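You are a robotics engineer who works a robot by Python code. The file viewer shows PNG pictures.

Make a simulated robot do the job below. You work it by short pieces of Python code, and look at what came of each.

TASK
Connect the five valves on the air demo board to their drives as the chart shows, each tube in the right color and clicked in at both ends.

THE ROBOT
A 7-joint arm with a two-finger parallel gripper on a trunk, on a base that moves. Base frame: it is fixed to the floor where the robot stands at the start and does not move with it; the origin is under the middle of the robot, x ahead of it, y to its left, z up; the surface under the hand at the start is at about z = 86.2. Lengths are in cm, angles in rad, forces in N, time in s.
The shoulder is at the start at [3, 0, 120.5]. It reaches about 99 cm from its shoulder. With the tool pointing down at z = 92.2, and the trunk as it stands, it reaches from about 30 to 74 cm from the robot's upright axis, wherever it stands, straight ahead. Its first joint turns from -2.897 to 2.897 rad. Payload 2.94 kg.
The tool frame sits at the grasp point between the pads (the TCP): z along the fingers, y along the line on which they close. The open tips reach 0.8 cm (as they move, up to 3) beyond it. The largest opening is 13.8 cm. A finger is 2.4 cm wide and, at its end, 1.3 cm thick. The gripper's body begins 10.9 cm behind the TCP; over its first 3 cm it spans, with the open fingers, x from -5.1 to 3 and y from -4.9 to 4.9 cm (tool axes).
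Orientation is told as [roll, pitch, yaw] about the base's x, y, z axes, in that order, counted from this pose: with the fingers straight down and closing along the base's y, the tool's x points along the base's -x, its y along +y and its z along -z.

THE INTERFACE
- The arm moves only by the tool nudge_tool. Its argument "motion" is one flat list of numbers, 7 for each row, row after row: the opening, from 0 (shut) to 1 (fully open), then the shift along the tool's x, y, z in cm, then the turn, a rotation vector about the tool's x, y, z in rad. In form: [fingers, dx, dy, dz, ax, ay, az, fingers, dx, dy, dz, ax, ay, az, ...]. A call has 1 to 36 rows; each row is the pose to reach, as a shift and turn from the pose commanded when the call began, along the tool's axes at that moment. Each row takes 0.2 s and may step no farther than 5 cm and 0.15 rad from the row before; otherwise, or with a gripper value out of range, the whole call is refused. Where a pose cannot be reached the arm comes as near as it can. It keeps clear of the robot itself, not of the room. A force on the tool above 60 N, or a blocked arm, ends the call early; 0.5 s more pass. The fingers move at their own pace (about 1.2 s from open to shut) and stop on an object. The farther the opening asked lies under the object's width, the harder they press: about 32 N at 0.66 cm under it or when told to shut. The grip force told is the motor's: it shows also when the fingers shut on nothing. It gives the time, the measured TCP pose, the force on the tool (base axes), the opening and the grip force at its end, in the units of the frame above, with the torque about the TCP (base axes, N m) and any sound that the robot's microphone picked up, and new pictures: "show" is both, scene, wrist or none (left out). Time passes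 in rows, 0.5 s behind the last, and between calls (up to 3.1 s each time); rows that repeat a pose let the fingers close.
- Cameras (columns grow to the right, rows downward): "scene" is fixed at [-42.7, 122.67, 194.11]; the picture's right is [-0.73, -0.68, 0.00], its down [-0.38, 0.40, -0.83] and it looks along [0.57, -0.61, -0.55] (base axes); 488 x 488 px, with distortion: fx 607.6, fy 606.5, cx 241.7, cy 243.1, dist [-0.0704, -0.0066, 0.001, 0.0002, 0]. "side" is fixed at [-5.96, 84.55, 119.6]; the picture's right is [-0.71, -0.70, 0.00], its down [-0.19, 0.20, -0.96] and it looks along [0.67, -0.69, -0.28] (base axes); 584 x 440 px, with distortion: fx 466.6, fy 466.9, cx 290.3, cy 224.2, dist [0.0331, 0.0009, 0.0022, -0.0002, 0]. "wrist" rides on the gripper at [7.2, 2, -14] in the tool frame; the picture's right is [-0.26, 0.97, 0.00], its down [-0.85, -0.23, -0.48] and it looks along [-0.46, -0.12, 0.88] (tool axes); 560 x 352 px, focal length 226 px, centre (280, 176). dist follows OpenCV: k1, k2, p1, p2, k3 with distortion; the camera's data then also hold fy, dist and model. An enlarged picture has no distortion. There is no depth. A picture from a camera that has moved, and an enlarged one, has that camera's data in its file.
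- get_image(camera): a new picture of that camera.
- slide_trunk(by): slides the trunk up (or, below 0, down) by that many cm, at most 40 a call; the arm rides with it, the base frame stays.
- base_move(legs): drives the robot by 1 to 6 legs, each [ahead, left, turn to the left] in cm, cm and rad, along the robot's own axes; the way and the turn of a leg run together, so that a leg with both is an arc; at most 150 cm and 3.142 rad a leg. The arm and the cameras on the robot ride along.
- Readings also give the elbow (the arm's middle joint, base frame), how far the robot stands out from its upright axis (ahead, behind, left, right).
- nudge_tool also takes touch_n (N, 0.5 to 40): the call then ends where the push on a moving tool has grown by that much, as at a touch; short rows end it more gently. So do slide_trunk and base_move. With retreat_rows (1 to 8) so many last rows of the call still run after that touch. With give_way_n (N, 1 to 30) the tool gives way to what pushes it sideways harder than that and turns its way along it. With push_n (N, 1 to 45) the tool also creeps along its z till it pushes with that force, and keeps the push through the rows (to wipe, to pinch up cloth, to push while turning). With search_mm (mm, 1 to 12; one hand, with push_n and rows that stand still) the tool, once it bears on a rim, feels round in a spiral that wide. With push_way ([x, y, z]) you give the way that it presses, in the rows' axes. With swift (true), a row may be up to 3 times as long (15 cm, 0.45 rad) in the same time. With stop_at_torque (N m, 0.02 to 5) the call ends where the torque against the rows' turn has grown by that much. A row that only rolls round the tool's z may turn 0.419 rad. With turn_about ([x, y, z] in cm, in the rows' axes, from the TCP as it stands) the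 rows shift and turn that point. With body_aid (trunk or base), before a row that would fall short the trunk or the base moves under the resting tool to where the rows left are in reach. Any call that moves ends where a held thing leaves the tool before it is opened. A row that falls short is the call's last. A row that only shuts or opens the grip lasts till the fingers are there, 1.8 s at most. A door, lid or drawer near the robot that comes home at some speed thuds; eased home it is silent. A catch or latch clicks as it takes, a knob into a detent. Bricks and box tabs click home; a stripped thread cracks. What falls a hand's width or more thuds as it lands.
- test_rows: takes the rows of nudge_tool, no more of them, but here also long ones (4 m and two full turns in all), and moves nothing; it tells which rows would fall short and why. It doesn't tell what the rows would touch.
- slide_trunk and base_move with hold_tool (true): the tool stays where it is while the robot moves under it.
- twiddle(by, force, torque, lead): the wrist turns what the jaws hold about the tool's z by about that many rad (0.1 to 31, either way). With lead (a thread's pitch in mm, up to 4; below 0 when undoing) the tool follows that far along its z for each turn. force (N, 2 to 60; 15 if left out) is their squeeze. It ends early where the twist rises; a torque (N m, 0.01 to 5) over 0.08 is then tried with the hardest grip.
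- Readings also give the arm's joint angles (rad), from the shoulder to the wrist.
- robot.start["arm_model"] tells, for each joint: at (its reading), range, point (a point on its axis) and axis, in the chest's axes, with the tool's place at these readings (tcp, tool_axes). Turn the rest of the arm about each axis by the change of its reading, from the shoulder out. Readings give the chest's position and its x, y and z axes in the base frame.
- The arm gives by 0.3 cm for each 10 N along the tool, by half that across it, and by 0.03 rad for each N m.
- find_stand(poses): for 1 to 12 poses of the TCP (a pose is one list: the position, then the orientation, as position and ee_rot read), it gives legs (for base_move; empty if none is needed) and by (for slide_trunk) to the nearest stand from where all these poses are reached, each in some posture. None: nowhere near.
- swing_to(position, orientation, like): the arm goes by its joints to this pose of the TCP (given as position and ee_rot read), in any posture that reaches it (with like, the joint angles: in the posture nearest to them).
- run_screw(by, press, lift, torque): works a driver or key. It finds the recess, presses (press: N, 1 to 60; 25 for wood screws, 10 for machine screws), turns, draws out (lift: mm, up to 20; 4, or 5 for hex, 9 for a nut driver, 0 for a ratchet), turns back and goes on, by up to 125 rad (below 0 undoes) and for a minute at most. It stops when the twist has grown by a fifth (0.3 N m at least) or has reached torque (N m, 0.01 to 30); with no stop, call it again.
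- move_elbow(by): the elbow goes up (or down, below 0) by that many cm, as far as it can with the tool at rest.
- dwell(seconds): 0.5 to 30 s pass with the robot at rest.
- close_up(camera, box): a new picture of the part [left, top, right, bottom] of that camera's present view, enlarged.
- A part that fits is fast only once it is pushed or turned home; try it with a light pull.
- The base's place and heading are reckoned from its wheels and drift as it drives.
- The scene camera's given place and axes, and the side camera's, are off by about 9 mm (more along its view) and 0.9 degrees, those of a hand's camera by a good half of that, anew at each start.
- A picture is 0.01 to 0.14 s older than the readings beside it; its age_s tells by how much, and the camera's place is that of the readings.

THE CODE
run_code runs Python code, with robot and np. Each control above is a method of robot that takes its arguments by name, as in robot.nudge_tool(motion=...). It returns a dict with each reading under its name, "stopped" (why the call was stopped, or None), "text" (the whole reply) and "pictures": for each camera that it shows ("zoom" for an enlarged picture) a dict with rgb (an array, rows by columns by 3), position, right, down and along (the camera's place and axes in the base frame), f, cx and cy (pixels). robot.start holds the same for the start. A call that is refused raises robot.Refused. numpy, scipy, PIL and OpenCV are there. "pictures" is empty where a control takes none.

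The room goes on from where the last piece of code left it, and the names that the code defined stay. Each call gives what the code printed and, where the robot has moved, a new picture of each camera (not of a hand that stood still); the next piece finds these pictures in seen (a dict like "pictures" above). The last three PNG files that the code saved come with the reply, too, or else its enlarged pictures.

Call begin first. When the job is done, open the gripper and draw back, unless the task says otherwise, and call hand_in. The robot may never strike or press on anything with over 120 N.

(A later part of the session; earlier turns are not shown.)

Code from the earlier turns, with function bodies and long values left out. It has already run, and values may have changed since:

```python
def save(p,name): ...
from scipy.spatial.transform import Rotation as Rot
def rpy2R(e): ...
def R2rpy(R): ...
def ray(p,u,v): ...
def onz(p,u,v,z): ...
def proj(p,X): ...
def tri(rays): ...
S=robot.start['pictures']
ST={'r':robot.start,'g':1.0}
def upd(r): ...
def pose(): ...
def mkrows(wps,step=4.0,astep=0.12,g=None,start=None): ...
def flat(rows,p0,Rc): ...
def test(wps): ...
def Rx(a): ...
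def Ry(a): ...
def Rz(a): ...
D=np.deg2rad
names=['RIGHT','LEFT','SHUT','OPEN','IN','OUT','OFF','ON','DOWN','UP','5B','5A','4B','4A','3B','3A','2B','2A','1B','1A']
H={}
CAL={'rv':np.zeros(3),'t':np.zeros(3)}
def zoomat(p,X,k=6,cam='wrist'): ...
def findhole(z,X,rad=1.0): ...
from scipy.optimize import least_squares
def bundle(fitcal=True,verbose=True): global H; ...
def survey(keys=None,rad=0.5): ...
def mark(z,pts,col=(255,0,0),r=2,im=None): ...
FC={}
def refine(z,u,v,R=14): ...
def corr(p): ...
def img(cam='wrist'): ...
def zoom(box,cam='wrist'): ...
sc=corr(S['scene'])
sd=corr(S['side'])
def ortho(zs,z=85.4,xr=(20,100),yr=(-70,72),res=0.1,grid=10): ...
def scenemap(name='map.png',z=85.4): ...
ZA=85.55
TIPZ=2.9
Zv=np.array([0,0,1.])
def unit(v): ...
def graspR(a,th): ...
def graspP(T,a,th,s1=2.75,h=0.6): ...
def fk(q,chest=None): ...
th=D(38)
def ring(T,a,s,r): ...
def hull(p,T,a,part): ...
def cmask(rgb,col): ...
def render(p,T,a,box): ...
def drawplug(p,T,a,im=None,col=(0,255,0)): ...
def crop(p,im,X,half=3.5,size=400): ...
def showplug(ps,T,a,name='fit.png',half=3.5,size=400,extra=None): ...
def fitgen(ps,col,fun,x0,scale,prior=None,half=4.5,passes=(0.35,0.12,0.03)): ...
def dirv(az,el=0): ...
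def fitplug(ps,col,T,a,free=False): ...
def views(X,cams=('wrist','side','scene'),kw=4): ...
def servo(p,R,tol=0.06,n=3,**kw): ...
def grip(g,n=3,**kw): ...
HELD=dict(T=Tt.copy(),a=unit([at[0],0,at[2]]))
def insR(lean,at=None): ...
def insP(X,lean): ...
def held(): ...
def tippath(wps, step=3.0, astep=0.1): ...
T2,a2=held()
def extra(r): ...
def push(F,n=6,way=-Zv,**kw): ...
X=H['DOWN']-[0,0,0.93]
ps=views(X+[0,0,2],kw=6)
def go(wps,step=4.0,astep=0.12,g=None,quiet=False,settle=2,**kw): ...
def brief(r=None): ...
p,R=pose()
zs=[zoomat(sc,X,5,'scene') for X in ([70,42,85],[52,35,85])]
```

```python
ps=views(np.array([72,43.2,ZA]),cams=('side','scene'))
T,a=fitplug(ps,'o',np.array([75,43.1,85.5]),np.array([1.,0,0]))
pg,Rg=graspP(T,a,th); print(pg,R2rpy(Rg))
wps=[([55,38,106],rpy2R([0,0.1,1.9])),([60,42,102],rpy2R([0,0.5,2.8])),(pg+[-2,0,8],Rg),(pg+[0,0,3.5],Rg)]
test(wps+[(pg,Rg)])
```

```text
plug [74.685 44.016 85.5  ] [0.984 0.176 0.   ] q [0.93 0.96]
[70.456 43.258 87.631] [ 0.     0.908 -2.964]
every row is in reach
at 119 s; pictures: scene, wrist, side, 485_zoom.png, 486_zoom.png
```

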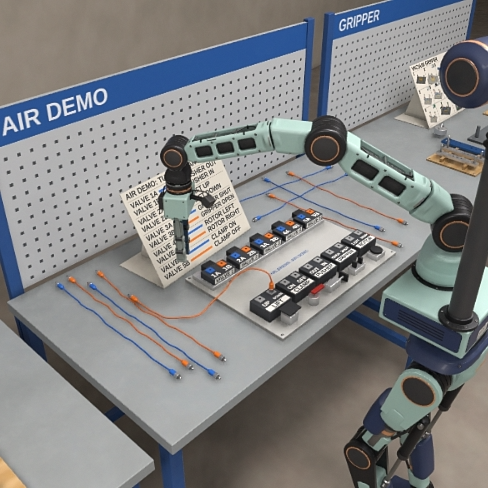

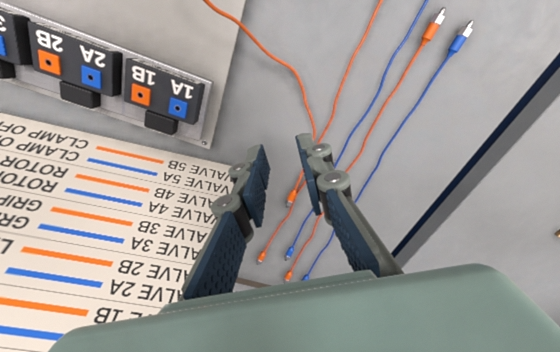

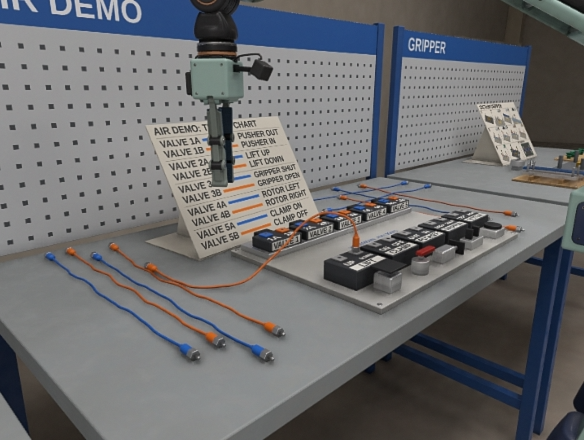

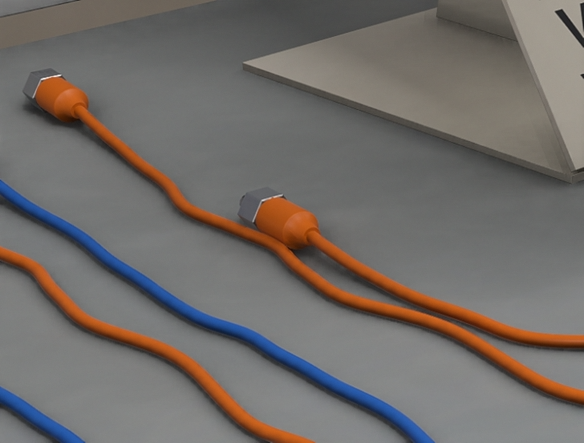

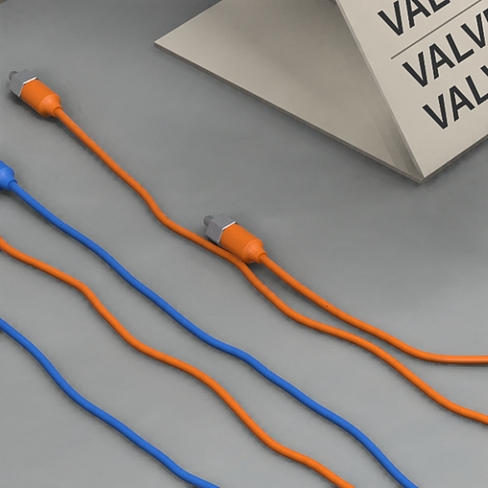

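```python
T=np.array([75,43.1,85.5]); a=unit([1,-0.03,0])
pg,Rg=graspP(T,a,th)
go([([55,38,106],rpy2R([0,0.1,1.9])),([60,42,102],rpy2R([0,0.5,2.8])),(pg+[-2,0,8],Rg),(pg+[0,0,3.0],Rg)],g=0.2)
ps=views(T-2*a); showplug(ps,T,a)
T1,a1=fitplug(ps[:1],'o',T,a)
```

```text
t 125.2 pos [70.59 43.32 90.79] rpy [0.002 0.914 3.112] F [-0.6, 0.1, -0.8] open 2.79 ff 0.1 stop  q [-0.9   1.29 -0.27  1.03 -1.12  0.48 -1.28]
plug [74.869 43.5   85.5  ] [0.998 0.059 0.   ] q [1.]
at 125 s; pictures: scene, wrist, side, fit.png
```

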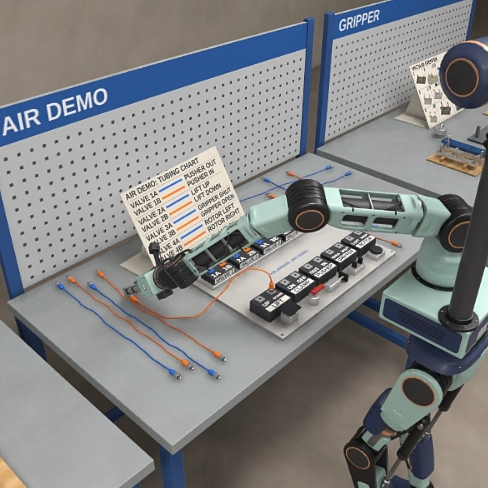

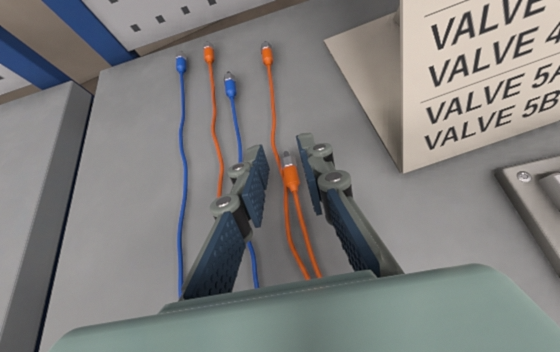

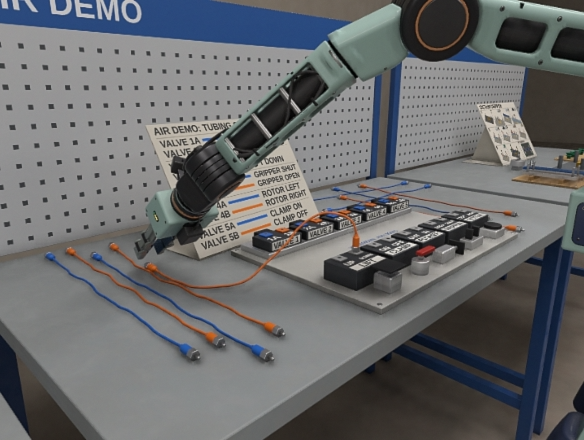

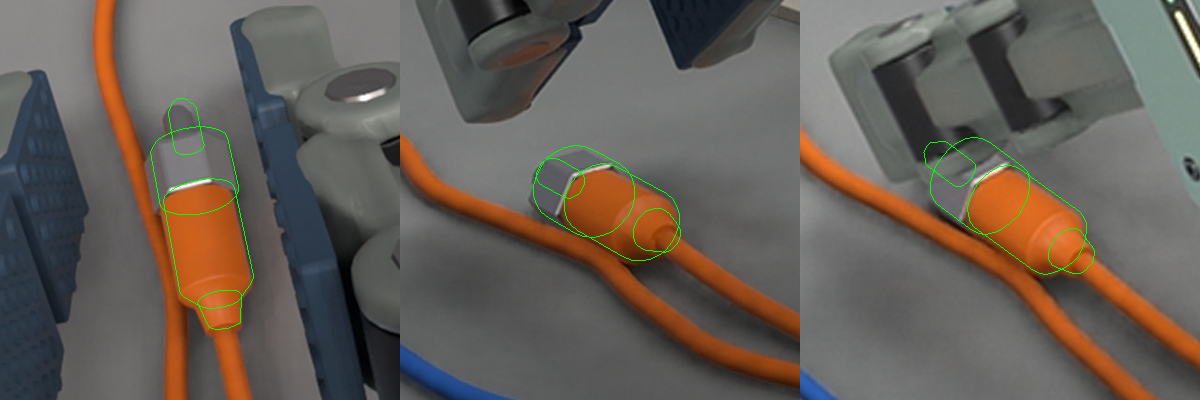

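```python
T=np.array([74.95,43.18,85.55]); pg,Rg=graspP(T,a,th,h=0.45)
servo(pg+[0,0,0.58],Rg,step=1); p,R=pose(); print('C1',p+R@[-1.2,0,TIPZ])
go([(pg+[0,-3.7,0.58],Rg),(pg+[0,-3.1,0.58],Rg)],step=0.4)
T=T+[0,-3.0,0]
ps=views(T-2*a); 
T1,a1=fitplug(ps[:1],'o',T,a);showplug(ps,T1,a1)
```

```text
C1 [72.309 43.365 85.575]
t 130.5 pos [70.56 40.2  88.56] rpy [0.001 0.912 3.11 ] F [0.4, 0.3, -0.1] open 2.79 ff 0.0 stop  q [-0.93  1.3  -0.38  1.14 -1.19  0.37 -1.12]
plug [74.907 39.677 85.55 ] [ 0.966 -0.257  0.   ] q [0.99]
at 131 s; pictures: scene, wrist, side, fit.png
```

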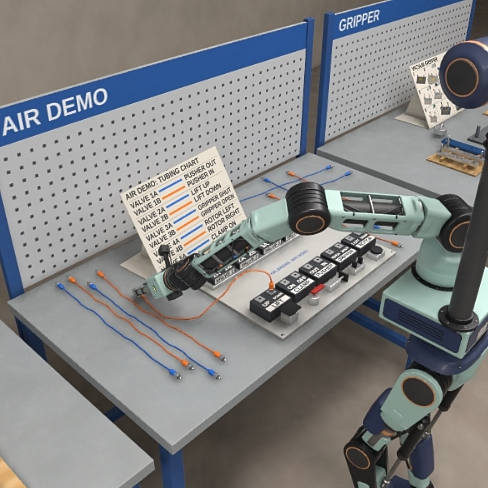

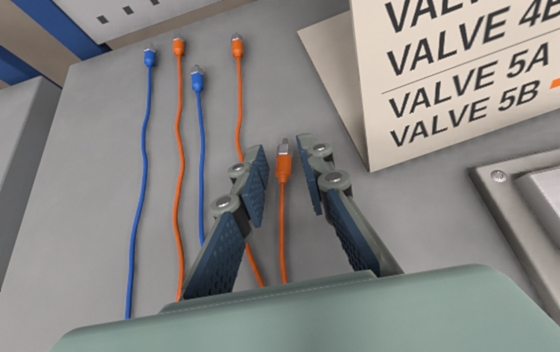

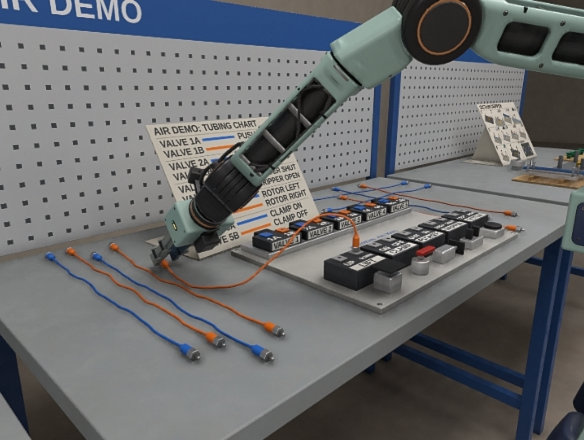

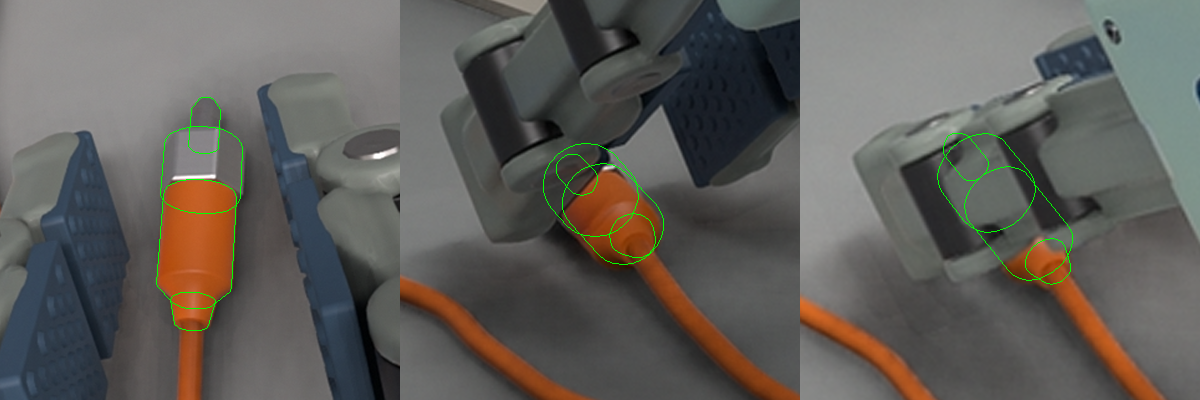

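```python
def grasp(T,a,th=D(38),s1=2.9,aa=None,zsurf=85.1,g=0.2):
    aa=a if aa is None else unit(aa)
    c=T-s1*a; Tg=c+s1*aa; Tg[2]=zsurf
    pg,Rg=graspP(Tg,aa,th,s1,h=0)
    servo(pg+[0,0,0.5],Rg,step=1,g=g)
    p,R=pose()
    r=go([(p+[(pg-p)[0],(pg-p)[1],-1.4],R)],step=0.08,touch_n=4,settle=0,quiet=True)
    p,R=pose(); print('touch',bool(r['stopped']),'C1',p+R@[-1.2,0,TIPZ],'want',pg+Rg@[-1.2,0,TIPZ])
    grip(0.0,4)
    p,R=pose(); Tt=R.T@(c+s1*aa-p); at=R.T@aa; print('in hand',Tt,at)
    Tt[1]=0; HELD['T']=Tt+np.array([0.1,0,-0.08]); HELD['a']=unit([at[0],0,at[2]])
T,a=T1,a1
grasp(T,a,aa=dirv(-0.2))
p,R=pose(); go([(p+[-1,0,4],R)],step=1.0)
T2,a2=held(); ps=views(T2-2*a2); showplug(ps,T2,a2)
```

```text
touch True C1 [72.173 40.495 85.164] want [72.104 40.423 85.1  ]
t 137.2 pos [70.65 40.8  87.89] rpy [0.003 0.908 2.943] F [0.2, 0.0, 0.2] open 1.3 ff 32.4 stop  q [-0.88  1.39 -0.24  0.9  -1.03  0.65 -1.27]
in hand [0.863 0.072 4.909] [ 0.615 -0.001  0.788]
t 138.7 pos [69.57 40.94 91.68] rpy [0.003 0.908 2.943] F [-0.4, 0.1, 0.2] open 1.3 ff 32.0 stop  q [-0.9   1.27 -0.25  1.02 -1.03  0.64 -1.27]
at 139 s; pictures: scene, wrist, side, fit.png
```

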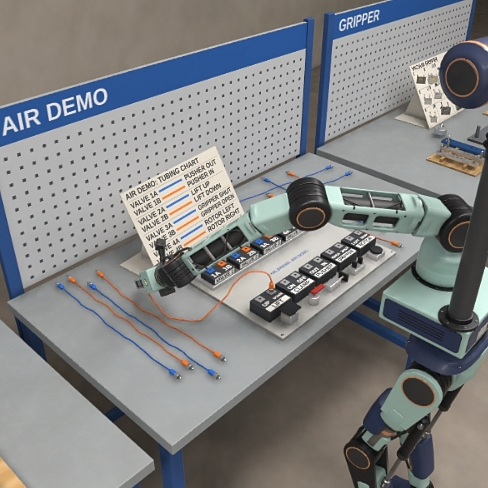

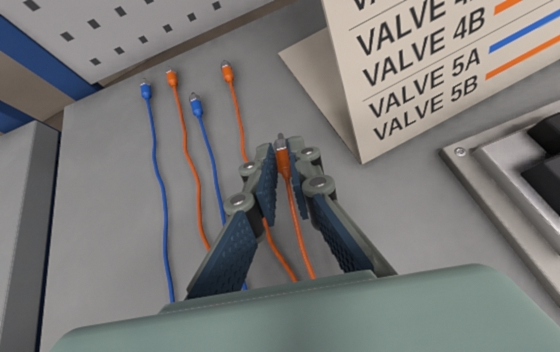

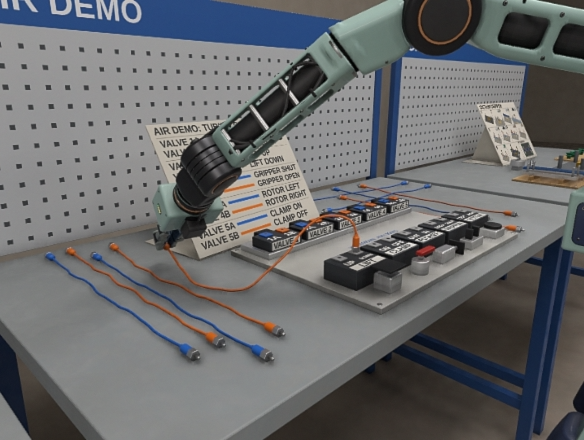

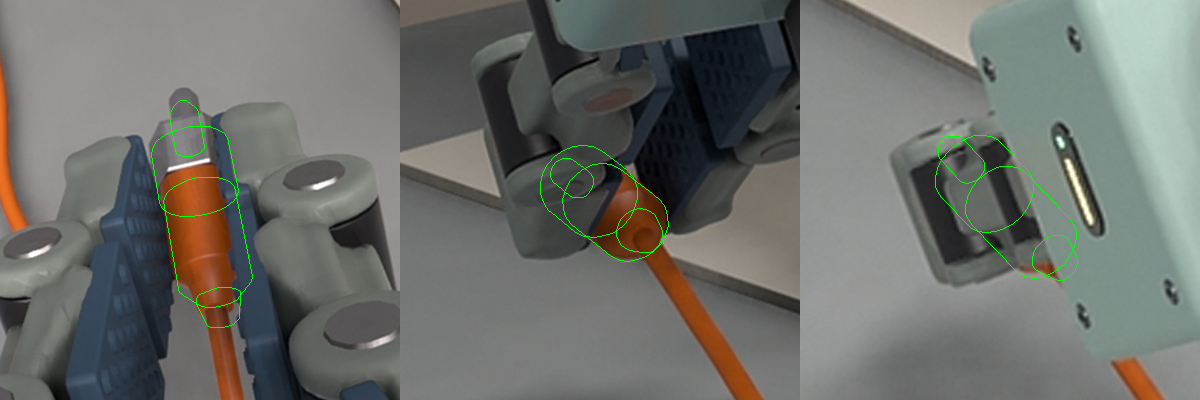

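```python
def inhand(col,show=True):
    p,R=pose(); T0,a0=held(); z=zoomat(img(),T0-2*a0,4)
    x,T,a,q=fitgen([z],col,lambda x:(T0+x[0]*a0+x[1]*R[:,1],a0),[0,0],[1,0.5],prior=lambda x:2*x[1]**2,passes=(0.1,0.03))
    print('inhand shift',x,q); HELD['T']=HELD['T']+x[0]*HELD['a']; HELD['col']=col
    if show: showplug([z],*held(),name='ih.png',half=3)
inhand('o')
L=D(-90)
wp=tippath([([66,42,97],rpy2R([0,0.5,2.6])),([57,36,98],rpy2R([0,0.0,2.0])),([56,20,97],insR(L)),(H['2B']+[0,0,4],insR(L))])
test([wp[i] for i in range(0,len(wp),3)])
go(wp)
def hover(n,L,h=0.8):
    pi,Ri=insP(H[n]+[0,0,h],L); servo(pi,Ri,step=1.5); 
    T2,a2=held(); print('tip-hole',T2-H[n],a2); ps=views(T2-0.5*a2,kw=6); showplug(ps,T2,a2,extra=[H[n]],half=3.2); return ps
ps=hover('2B',L)
```

```text
inhand shift [ 0.258 -0.084] [0.84]
every row is in reach
t 144.7 pos [61.66  5.41 98.82] rpy [ 0.003 -0.663  1.568] F [-0.4, 0.1, -0.6] open 1.3 ff 32.3 stop  q [ 0.52  0.99  0.55  1.34  0.24  1.02 -1.88]
tip-hole [ 0.199 -0.013  0.747] [ 0.009  0.001 -1.   ]
at 147 s; pictures: scene, wrist, side, ih.png, fit.png
```

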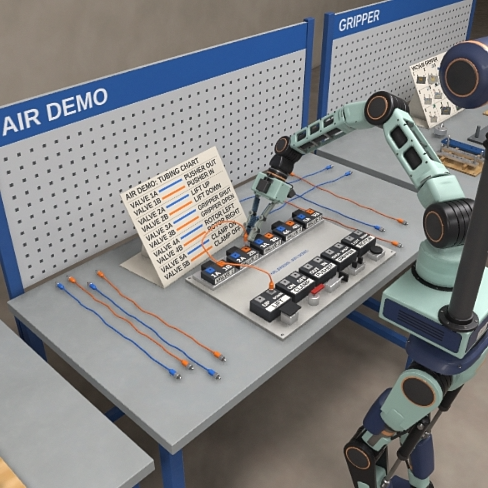

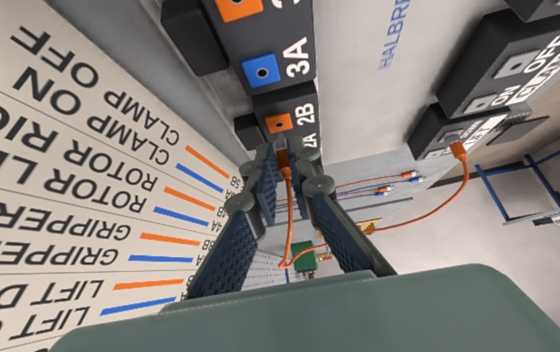

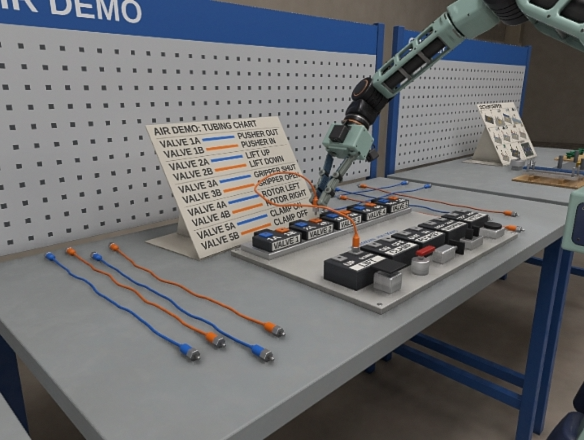

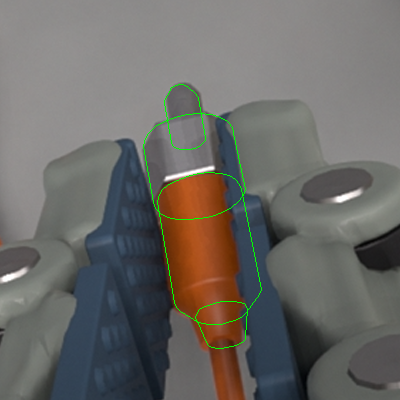

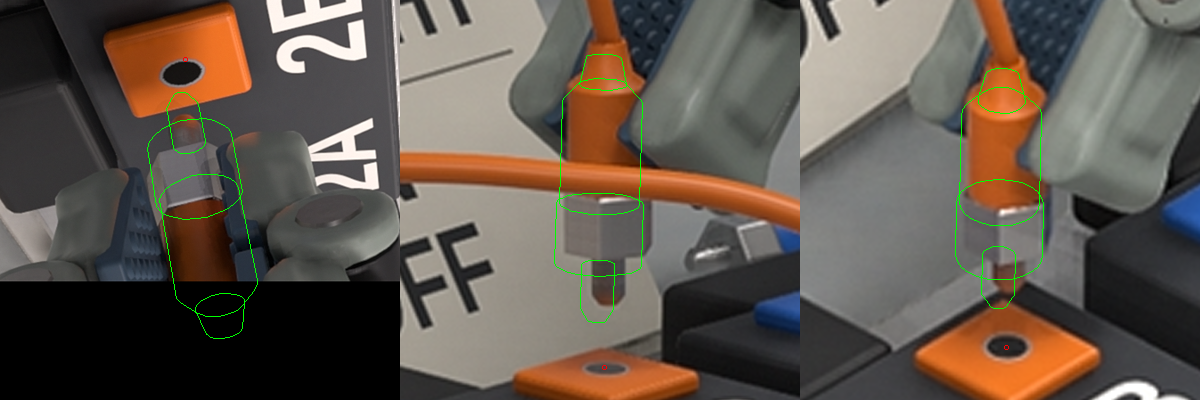

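```python
w0=S['wrist']; p0=np.array(robot.start['position']); Rs=rpy2R(robot.start['ee_rot'])
M0=np.stack([w0['right'],w0['down'],w0['along']],1)
print(Rs.T@(w0['position']-p0),Rs.T@M0)
def campose():
    w=robot.get_image(camera='wrist')['pictures']['wrist']; M=np.stack([w['right'],w['down'],w['along']],1)
    R=M@(Rs.T@M0).T; return w['position']-R@(Rs.T@(w0['position']-p0)),R2rpy(R),w['age_s']
brief(); print(campose())
for i in range(3):
    upd(robot.dwell(seconds=0.5)); brief(); print(ST['r']['chest position'],campose())
T2,a2=held(); print('tip-hole',T2-H['2B'],a2); ps=views(T2-0.5*a2,kw=6); showplug(ps,T2,a2,extra=[H['2B']],half=3.2)
```

```text
[  7.204   2.096 -13.975] [[-0.261 -0.849 -0.46 ]
 [ 0.965 -0.23  -0.123]
 [-0.002 -0.476  0.879]]
t 147.5 pos [61.71  5.37 95.5 ] rpy [-0.011 -0.664  1.576] F [0.4, 0.5, 0.1] open 1.3 ff 31.7 stop  q [ 0.52  1.04  0.54  1.35  0.23  0.96 -1.91]
(array([61.951,  5.407, 95.776]), array([-0.011, -0.665,  1.575]), 0.123)
t 148.0 pos [61.73  5.39 95.46] rpy [-0.003 -0.663  1.572] F [0.5, 0.0, -0.7] open 1.3 ff 32.0 stop  q [ 0.51  1.04  0.54  1.34  0.23  0.97 -1.91]
[0.03, -0.03, 120.74] (array([61.923,  5.386, 95.683]), array([-0.006, -0.662,  1.572]), 0.132)
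t 148.5 pos [61.72  5.39 95.46] rpy [-0.003 -0.663  1.572] F [-0.2, -0.1, 0.2] open 1.3 ff 32.0 stop  q [ 0.51  1.04  0.54  1.34  0.23  0.97 -1.91]
[0.03, -0.03, 120.74] (array([61.921,  5.388, 95.685]), array([-0.006, -0.662,  1.572]), 0.108)
t 149.0 pos [61.72  5.39 95.46] rpy [-0.003 -0.663  1.572] F [-0.5, 0.0, 0.2] open 1.3 ff 32.7 stop  q [ 0.51  1.04  0.54  1.34  0.23  0.97 -1.91]
[0.03, -0.03, 120.74] (array([61.921,  5.386, 95.685]), array([-0.006, -0.662,  1.572]), 0.117)
tip-hole [0.178 0.002 0.705] [ 0.002  0.    -1.   ]
at 149 s; pictures: scene, wrist, side, fit.png
```

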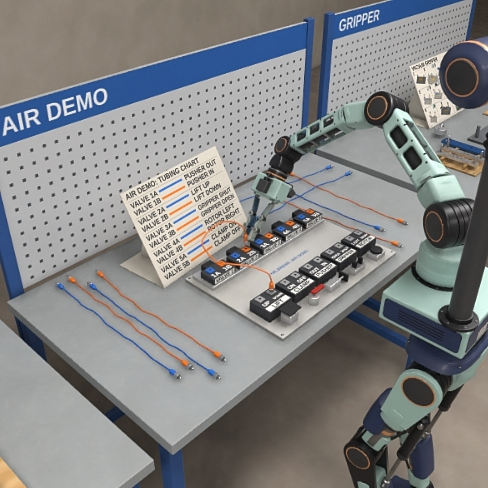

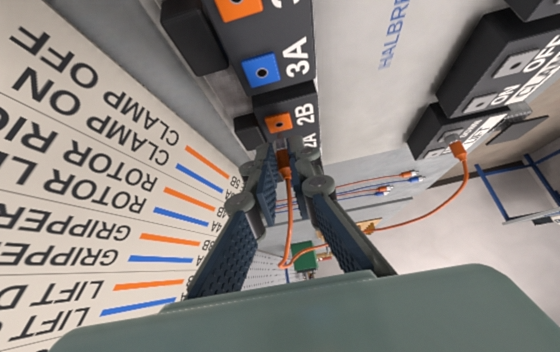

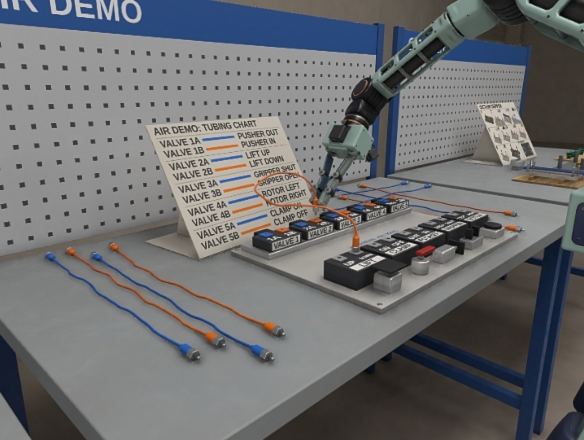

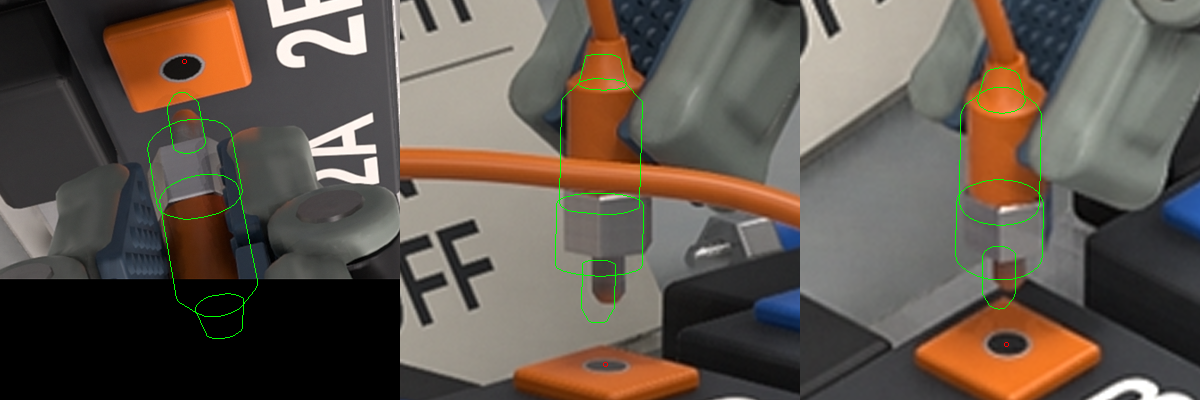

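```python
p,R=pose()
r=go([(p-[0,0,2.0],R)],step=0.12,touch_n=5,settle=0); print(held()[0]-H['2B'])
r=push(17,10)
T2,a2=held(); ps=views(T2-a2,kw=6); showplug(ps,T2,a2,extra=[H['2B']])
```

```text
t 152.4 pos [61.61  5.34 94.31] rpy [-0.003 -0.663  1.572] F [-0.2, 1.7, -0.5] open 1.3 ff 32.1 stop stopped in row 15: the force on the tool changed b q [ 0.51  1.07  0.54  1.34  0.23  0.95 -1.92]
[ 0.068 -0.048 -0.445]
push 17 tip [61.681  7.549 88.921] F [-3.3, -1.7, 16.7] open 1.3 ['mean force: [-2.46, -0.85, 12.63]', 'heard: snap']
at 155 s; pictures: scene, wrist, side, fit.png
```

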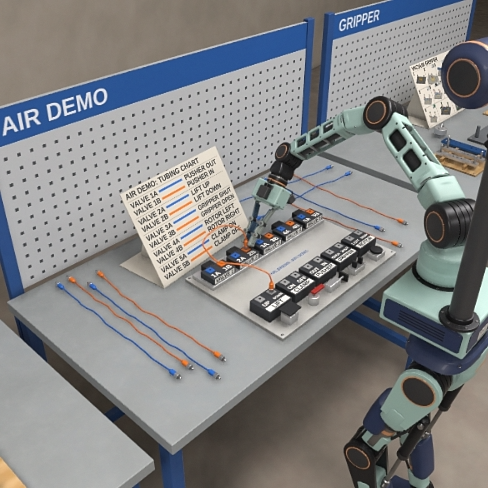

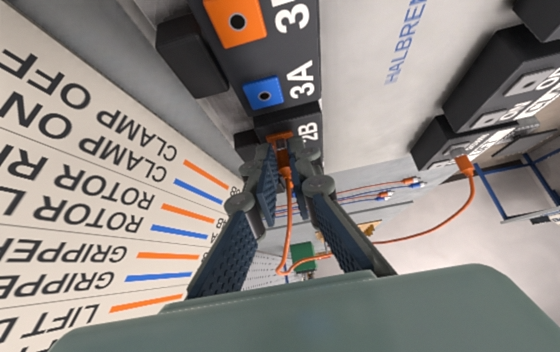

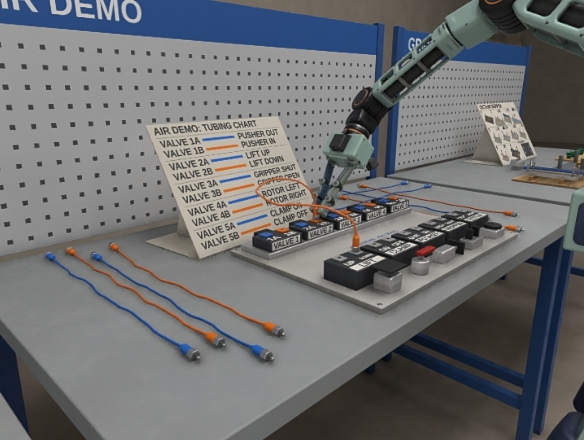

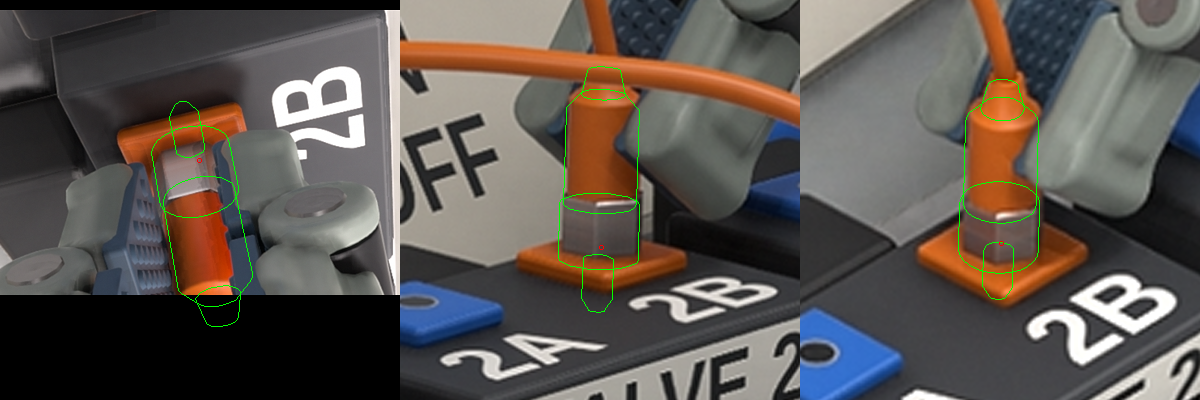

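```python
def release(back=5,up=6,g=0.19):
    push(2,4); r=push(4,5,way=Zv); ok=r['contact_force'][2]<-2
    print('PULL TEST', 'held' if ok else 'NOT HELD')
    if not ok: return False
    push(1.5,3)
    grip(g,3); p,R=pose()
    go([(p-R[:,2]*back,R),(p-R[:,2]*back+[0,0,up],R)],step=1.5)
    return True
release()
go([([50,-10,112],rpy2R([0,-0.1,0.8])),([40,-20,112],rpy2R([0,-0.1,0.3]))])
save(zoomat(sd,[55,15,92],2.5,'side'),'a.png'); save(zoomat(sc,[55,15,92],3.5,'scene'),'b.png')
```

```text
push 2 tip [61.671  7.556 88.925] F [-2.2, 1.6, 2.3] open 1.3 ['mean force: [-2.6, 0.44, 5.53]']
push 4 tip [61.654  7.609 89.007] F [-1.6, 1.4, -5.8] open 1.3 ['mean force: [-1.23, 1.93, -4.43]']
PULL TEST held
push 1.5 tip [61.671  7.607 89.001] F [-4.4, 0.3, 4.8] open 1.3 ['mean force: [-2.72, 1.18, 0.69]']
t 159.1 pos [61.72  5.36 93.65] rpy [-0.002 -0.665  1.577] F [-0.4, -0.8, -0.6] open 2.65 ff 0.1 stop  q [ 0.51  1.09  0.54  1.33  0.22  0.96 -1.92]
t 161.1 pos [ 61.63   2.44 103.34] rpy [-0.002 -0.665  1.575] F [0.5, -0.9, -0.4] open 2.65 ff 0.0 stop  q [ 0.57  0.94  0.56  1.31  0.23  1.13 -1.87]
t 164.3 pos [ 40.08 -20.03 112.02] rpy [-0.006 -0.1    0.299] F [-0.5, -0.9, 0.1] open 2.65 ff 0.0 stop  q [ 0.61  0.16  0.07  2.    0.08  0.91 -0.88]
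at 164 s; pictures: scene, wrist, side, a.png, b.png
```

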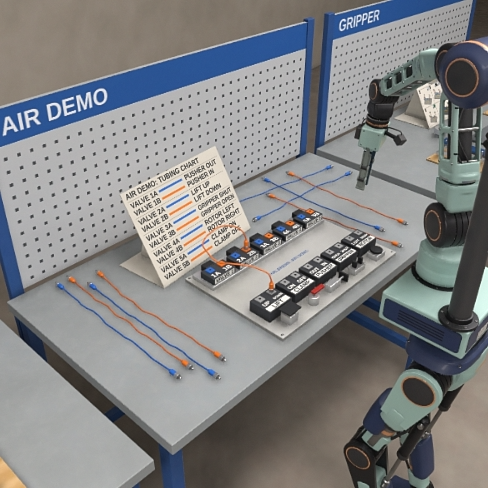

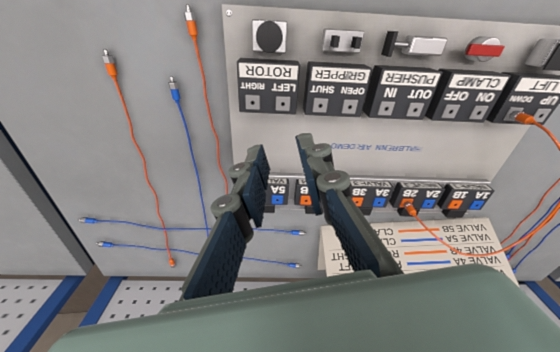

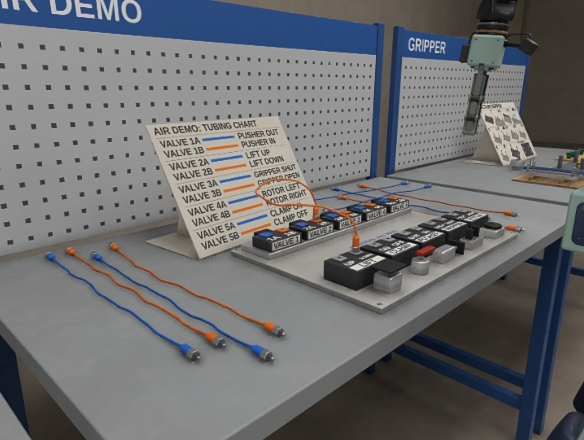

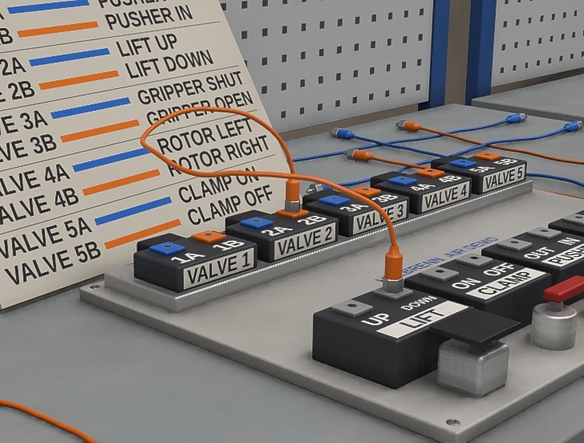

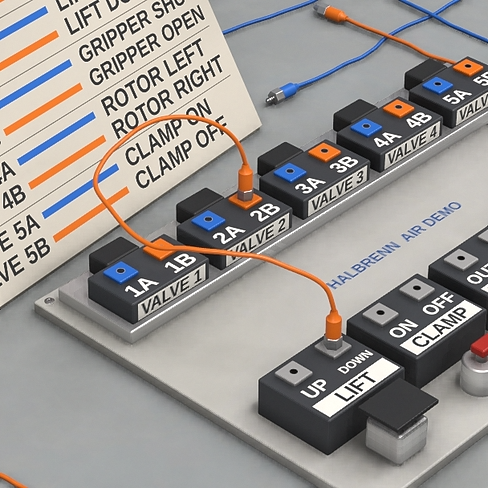

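```python
MOUNT_p=np.array([7.2,2.0,-14.0]); 
Ms_=[];Ps_=[]
def mountsample():
    p,R=pose(); w=robot.get_image(camera='wrist')['pictures']['wrist']; M=np.stack([w['right'],w['down'],w['along']],1)
    Ms_.append(R.T@M); Ps_.append(R.T@(w['position']-p))
mountsample()
def pregrasp(T,a,col,via=(),th=D(38),hz=3.0,g=0.2,fit=True):
    T=np.array(T,float); a=unit(a)
    pg,Rg=graspP(T,a,th,2.9,h=0.45)
    wps=list(via)+[(pg+[0,0,hz+7],Rg),(pg+[0,0,hz],Rg)]
    t=robot.test_rows(motion=flat([(g,np.array(w[0],float),w[1]) for w in wps+[(pg,Rg)]],*pose()))['text']
    if 'every row' not in t: print(t); return None,None
    r=go(wps,g=g,settle=3); mountsample()
    ps=views(T-2*a)
    if fit: T,a=fitplug(ps[:1],col,T,a)
    showplug(ps,T,a); return T,a
T,a=pregrasp([35.7,43.0,ZA],[-1,0,0],'o',via=[([38,5,114],rpy2R([0,0,0])),([38,38,112],rpy2R([0,0.4,0]))])
print(Ps_,Ms_)
```

```text
would fall short: row 3, 4, 5 (row 3: joint 6 at its end (1 is at the shoulder); short by 1.6 cm and 0.052 rad; no clear posture reaches the last pose from here; it does with the base 7.1 cm ahead and 7.1 to the left; it does with the tool turned by [0.314, 0.0, -0.419] rad about the base axes; with body_aid the robot looks for a place from which the rows are in reach)
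[array([  7.291,   1.931, -13.889])] [array([[-0.264, -0.848, -0.459],
       [ 0.964, -0.232, -0.126],
       [ 0.001, -0.476,  0.879]])]
at 164 s; pictures: scene, wrist, side
```

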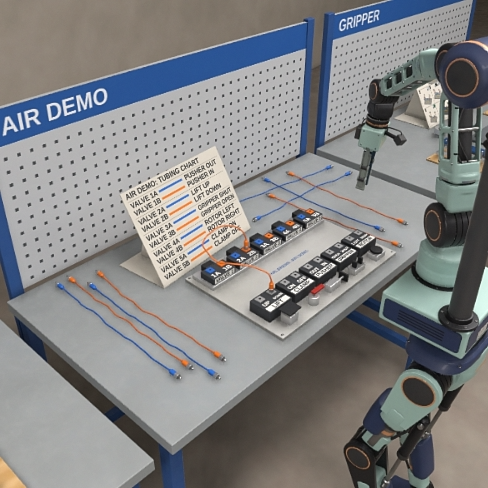

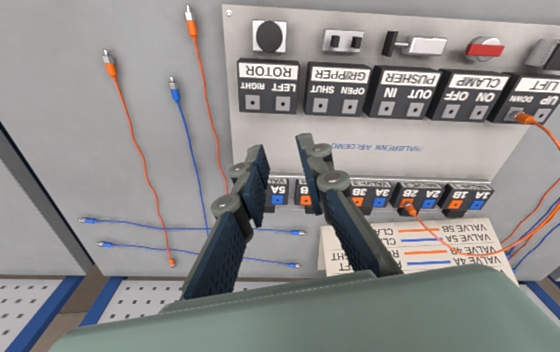

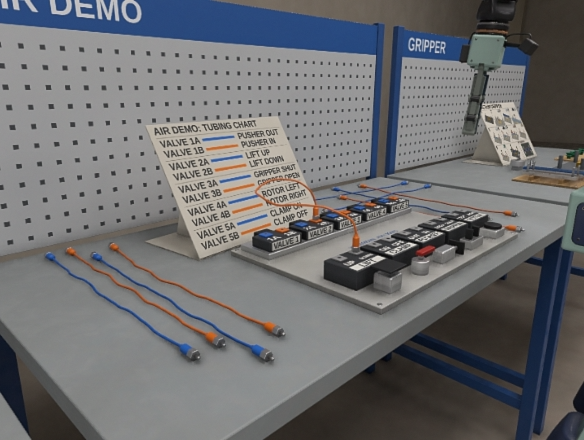

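```python
WF=dict(R=np.eye(3),t=np.zeros(3))
def pose():
    r=ST['r']; return WF['R']@np.array(r['position'],float)+WF['t'],WF['R']@rpy2R(r['ee_rot'])
def corr(p):
    if p.get('corr'): return p
    q=dict(p); q['corr']=True
    for cam,(p0,p1,M) in FC.items():
        if np.linalg.norm(p0-p['position'])<0.1:
            q['position']=p1; q['right'],q['down'],q['along']=M.T; return q
    M=np.stack([p['right'],p['down'],p['along']],1)
    U,_,Vt=np.linalg.svd(M); M=U@Vt
    q['position']=WF['R']@(np.array(p['position'])+M@CAL['t'])+WF['t']
    M2=WF['R']@M@Rot.from_rotvec(CAL['rv']).as_matrix()
    q['right'],q['down'],q['along']=M2.T
    return q
def mountsample():
    r=ST['r'];p,R=np.array(r['position']),rpy2R(r['ee_rot']); w=robot.get_image(camera='wrist')['pictures']['wrist']; M=np.stack([w['right'],w['down'],w['along']],1)
    Ms_.append(R.T@M); Ps_.append(R.T@(w['position']-p))
USED={'DOWN','2B'}
def regobs(rad=1.5):
    pc=img(); out=[]; mountsample()
    for n in names:
        if n in USED: continue
        X=H[n]
        if (X-pc['position'])@pc['along']<5: continue
        u,v=proj(pc,X)[0]
        if not(12<u<548 and 12<v<270): continue
        d=X-pc['position']
        if n in names[:10] and -d[2]/np.linalg.norm(d)<0.85: continue
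        z=zoomat(pc,X); f=findhole(z,X,rad)
        if f: out.append((n,*ray(z,f[0],f[1])))
    return out
def regfit(obs,apply=True):
    c=np.array([50,0,90.])
    def res(x):
        R=Rz(x[2]); t=np.array([x[0],x[1],x[3]]); out=[]
        for n,o,d in obs:
            o2=R@(o-c)+c+t; d2=R@d; out+=list(np.cross(H[n]-o2,d2))
        return np.array(out+[x[3]*1.5])
    s=least_squares(res,np.zeros(4),loss='soft_l1',f_scale=0.1); x=s.x
    print('reg',x,'n',len(obs),'res',np.round(np.linalg.norm(res(x)[:-1].reshape(-1,3),axis=1),2))
    if apply:
        R=Rz(x[2]); t=np.array([x[0],x[1],x[3]])+c-R@c
        WF['t']=R@WF['t']+t; WF['R']=R@WF['R']
go([([42,-16,113],rpy2R([0,0,0]))])
r=upd(robot.base_move(legs=[[0,25,0]])); print(r['text'])
upd(robot.dwell(seconds=1))
ob=[]
for p,e in [([48,-2,110],[0,0.1,0]),([48,-12,104],[0,0.1,0.2]),([50,-4,104],[0,0.0,0.9])]:
    go([(p,rpy2R(e))],settle=4,quiet=True); ob+=regobs()
regfit(ob); print(WF)
```

```text
t 165.4 pos [ 41.92 -15.98 112.95] rpy [0.001 0.002 0.005] F [0.2, 0.0, -0.6] open 2.65 ff 0.0 stop  q [ 0.46  0.2   0.08  1.92 -0.02  1.03 -0.38]
clock: 168.2
position: [41.93, 8.49, 113.09]
ee_rot: [0.001, 0.0, -0.005]
contact_force: [-0.3, -1.1, 0.1]
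wrist_torque: [0.04, -0.02, 0.0]
opening: 2.65
finger_force: 0.0
joint angles: [0.461, 0.197, 0.077, 1.916, -0.016, 1.03, -0.374]
elbow: [12.43, 20.25, 155.11]
trunk travel left (down, up): [-42.7, 2.7]
robot x, y, heading: [0.02, 24.84, -0.004]
stands out: [47.0, 28.3, 28.3, 28.3]
chest position: [-0.11, 24.53, 120.71]
chest axes: [[1.0, -0.0019, 0.0], [0.0019, 1.0, 0.0002], [0.0, -0.0002, 1.0]]
reg [-0.022  0.289  0.001  0.028] n 35 res [0.08 0.09 0.08 0.08 0.08 0.08 0.08 0.09 0.09 0.08 0.08 0.08 0.08 0.12 0.11 0.1  0.09 0.08 0.08 0.11 0.09 0.08 0.06 0.04 0.04 0.05 0.01 0.01 0.
 0.01 0.05 0.05 0.04 0.04 0.01]
{'R': array([[ 1.   , -0.001,  0.   ],
       [ 0.001,  1.   ,  0.   ],
       [ 0.   ,  0.   ,  1.   ]]), 't': array([-0.022,  0.25 ,  0.028])}
at 175 s; pictures: scene, wrist, side, 611_zoom.png, 612_zoom.png, 613_zoom.png
```

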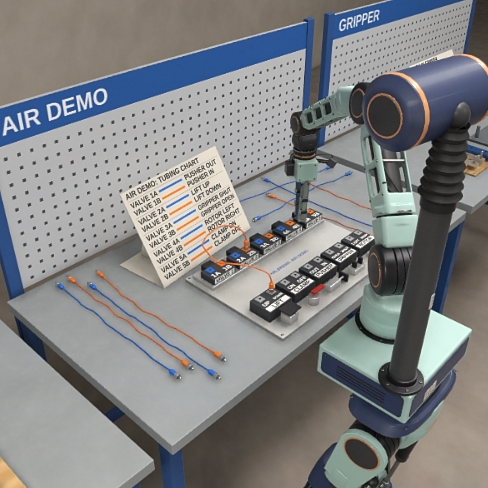

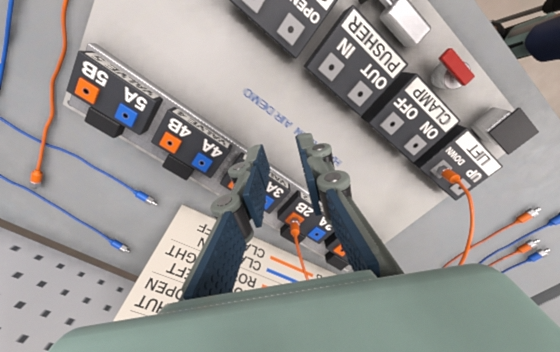

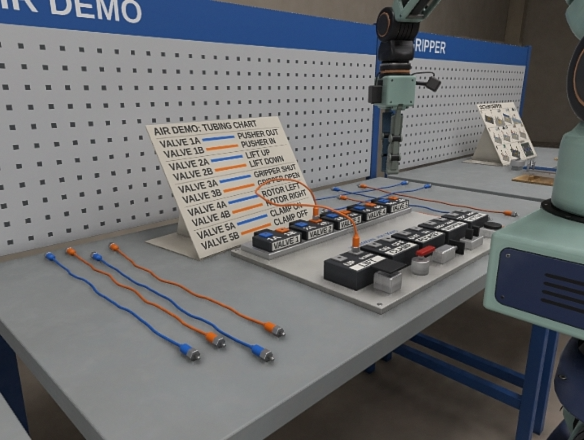

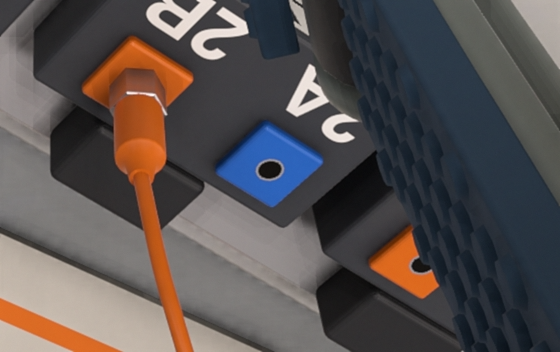

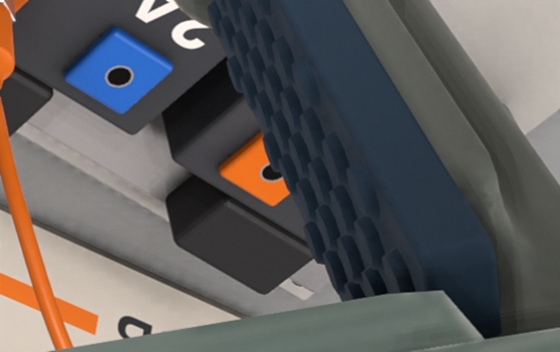

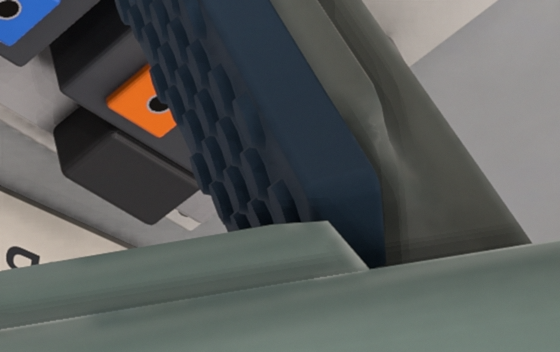

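```python
T,a=pregrasp([35.7,43.0,ZA],[-1,0,0],'o',via=[([46,0,112],rpy2R([0,0,0.5])),([40,42,112],rpy2R([0,0.4,0]))])
print(np.mean(Ps_,0),np.mean(Ms_,0))
```

```text
t 179.6 pos [40.22 42.94 90.83] rpy [0.003 0.905 0.005] F [-0.5, 0.2, 0.4] open 2.72 ff 0.0 stop  q [-0.14  1.22  0.3   1.18  0.01  1.62  0.36]
plug [35.459 43.234 85.55 ] [-1.     0.014  0.   ] q [0.99]
[  7.242   1.968 -13.97 ] [[-0.263 -0.848 -0.46 ]
 [ 0.965 -0.231 -0.124]
 [-0.001 -0.476  0.879]]
at 180 s; pictures: scene, wrist, side, fit.png
```

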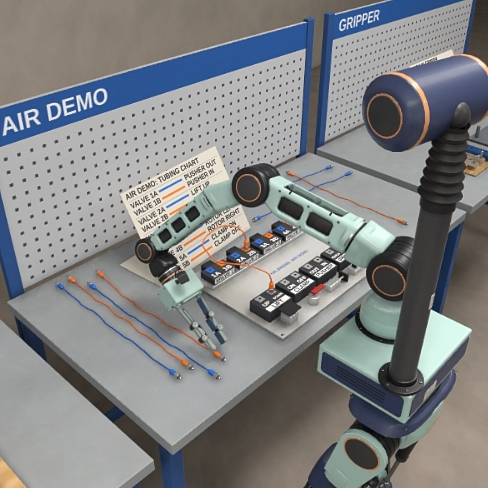

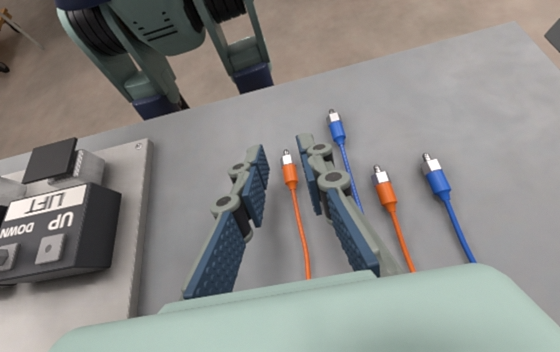

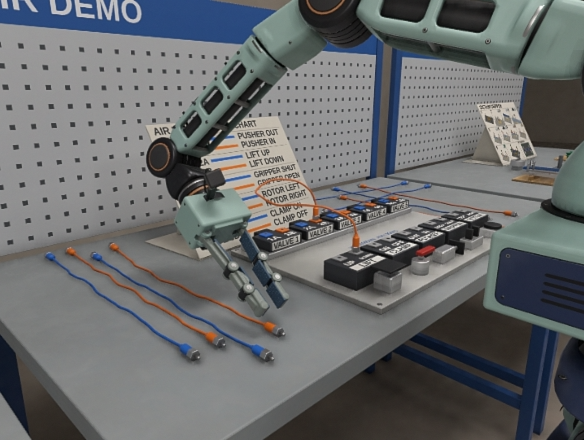

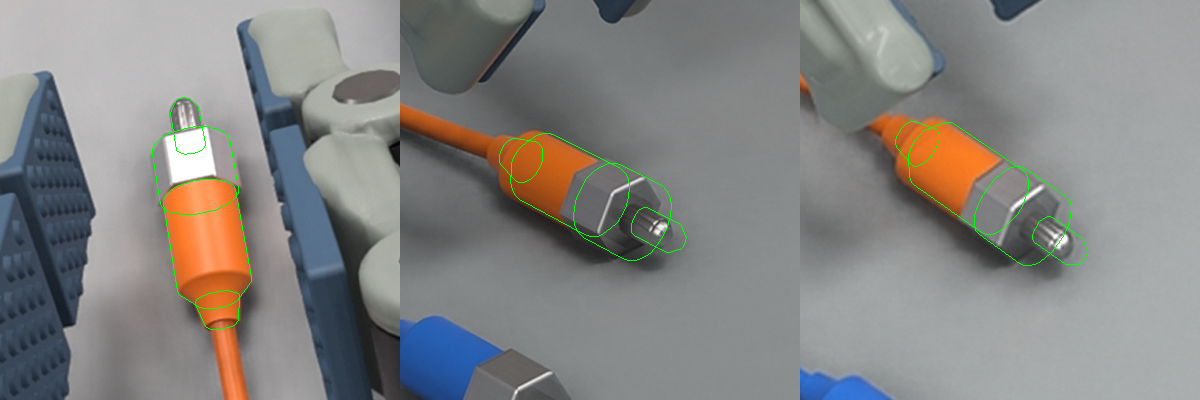

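```python
MOUNT_p=np.array([7.2,2.0,-14.0]); U,_,Vt=np.linalg.svd(np.mean(Ms_,0)); MOUNT_R=U@Vt
def upd(r):
    if 'position' in r: ST['r']=r; ST['avg']=None
    return r
ST['avg']=None
def pose():
    r=ST['r']
    p,R=ST['avg'] if ST['avg'] is not None else (np.array(r['position'],float),rpy2R(r['ee_rot']))
    return WF['R']@p+WF['t'],WF['R']@R
def wcorr(w):
    if ST['avg'] is None:
        M=np.stack([w['right'],w['down'],w['along']],1); U,_,Vt=np.linalg.svd(M); R2=U@Vt@MOUNT_R.T; p2=w['position']-R2@MOUNT_p
        r=ST['r']; p1,R1=np.array(r['position'],float),rpy2R(r['ee_rot'])
        ST['avg']=((p1+p2)/2,R1@Rot.from_rotvec(Rot.from_matrix(R1.T@R2).as_rotvec()/2).as_matrix())
    p,R=pose(); q=dict(w); q['corr']=True
    q['position']=p+R@(MOUNT_p+MOUNT_R@CAL['t']); q['right'],q['down'],q['along']=(R@MOUNT_R@Rot.from_rotvec(CAL['rv']).as_matrix()).T
    return q
def img(cam='wrist'):
    w=robot.get_image(camera=cam)['pictures'][cam]; return wcorr(w) if cam=='wrist' else corr(w)
def zoom(box,cam='wrist'):
    w=robot.close_up(camera=cam,box=[int(round(b)) for b in box])['pictures']['zoom']; return wcorr(w) if cam=='wrist' else corr(w)
def inhand(col,show=True):
    w=img(); p,R=pose(); T0,a0=held(); z=zoomat(w,T0-2*a0,4)
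    x,T,a,q=fitgen([z],col,lambda x:(T0+x[0]*a0+x[1]*R[:,1],a0),[0,0],[1,0.5],prior=lambda x:2*x[1]**2,passes=(0.1,0.03))
    HELD['T']=HELD['T']+x[0]*HELD['a']; HELD['col']=col; print('inhand shift',x,q,HELD)
    if show: showplug([z],*held(),name='ih.png',half=3)
T=T+[0.12,0,0]
grasp(T,a)
p,R=pose(); go([(p+[-1,0,4],R)],step=1.0)
inhand('o')
Rv=rpy2R([0,0.1,0])
go(tippath([([32,42,95],Rv),([27,33,96],Rv),([27,20,98],rpy2R([0,0.1,0.4]))]))
zs=scenemap()
```

```text
touch True C1 [38.434 43.179 85.106] want [38.478 43.195 85.1  ]
t 186.3 pos [40.11 42.73 87.75] rpy [-0.006  0.913 -0.02 ] F [0.3, 0.8, -0.5] open 1.3 ff 32.0 stop  q [-0.14  1.29  0.28  1.14  0.01  1.6   0.36]
in hand [0.976 0.167 4.907] [ 0.611 -0.001  0.791]
t 187.9 pos [39.03 42.86 91.78] rpy [-0.006  0.913 -0.02 ] F [-0.8, 0.5, -0.5] open 1.3 ff 32.4 stop  q [-0.13  1.18  0.3   1.25  0.03  1.6   0.38]
inhand shift [-0.08  -0.003] [0.81] {'T': array([1.027, 0.   , 4.763]), 'a': array([0.611, 0.   , 0.791]), 'col': 'o'}
t 192.0 pos [ 28.51  20.19 102.43] rpy [0.    0.101 0.405] F [-0.5, -0.3, 0.3] open 1.3 ff 31.7 stop  q [ 0.23  0.06  0.11  2.48 -0.09  0.69 -0.45]
at 192 s; pictures: scene, wrist, side, ih.png, map.png
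```

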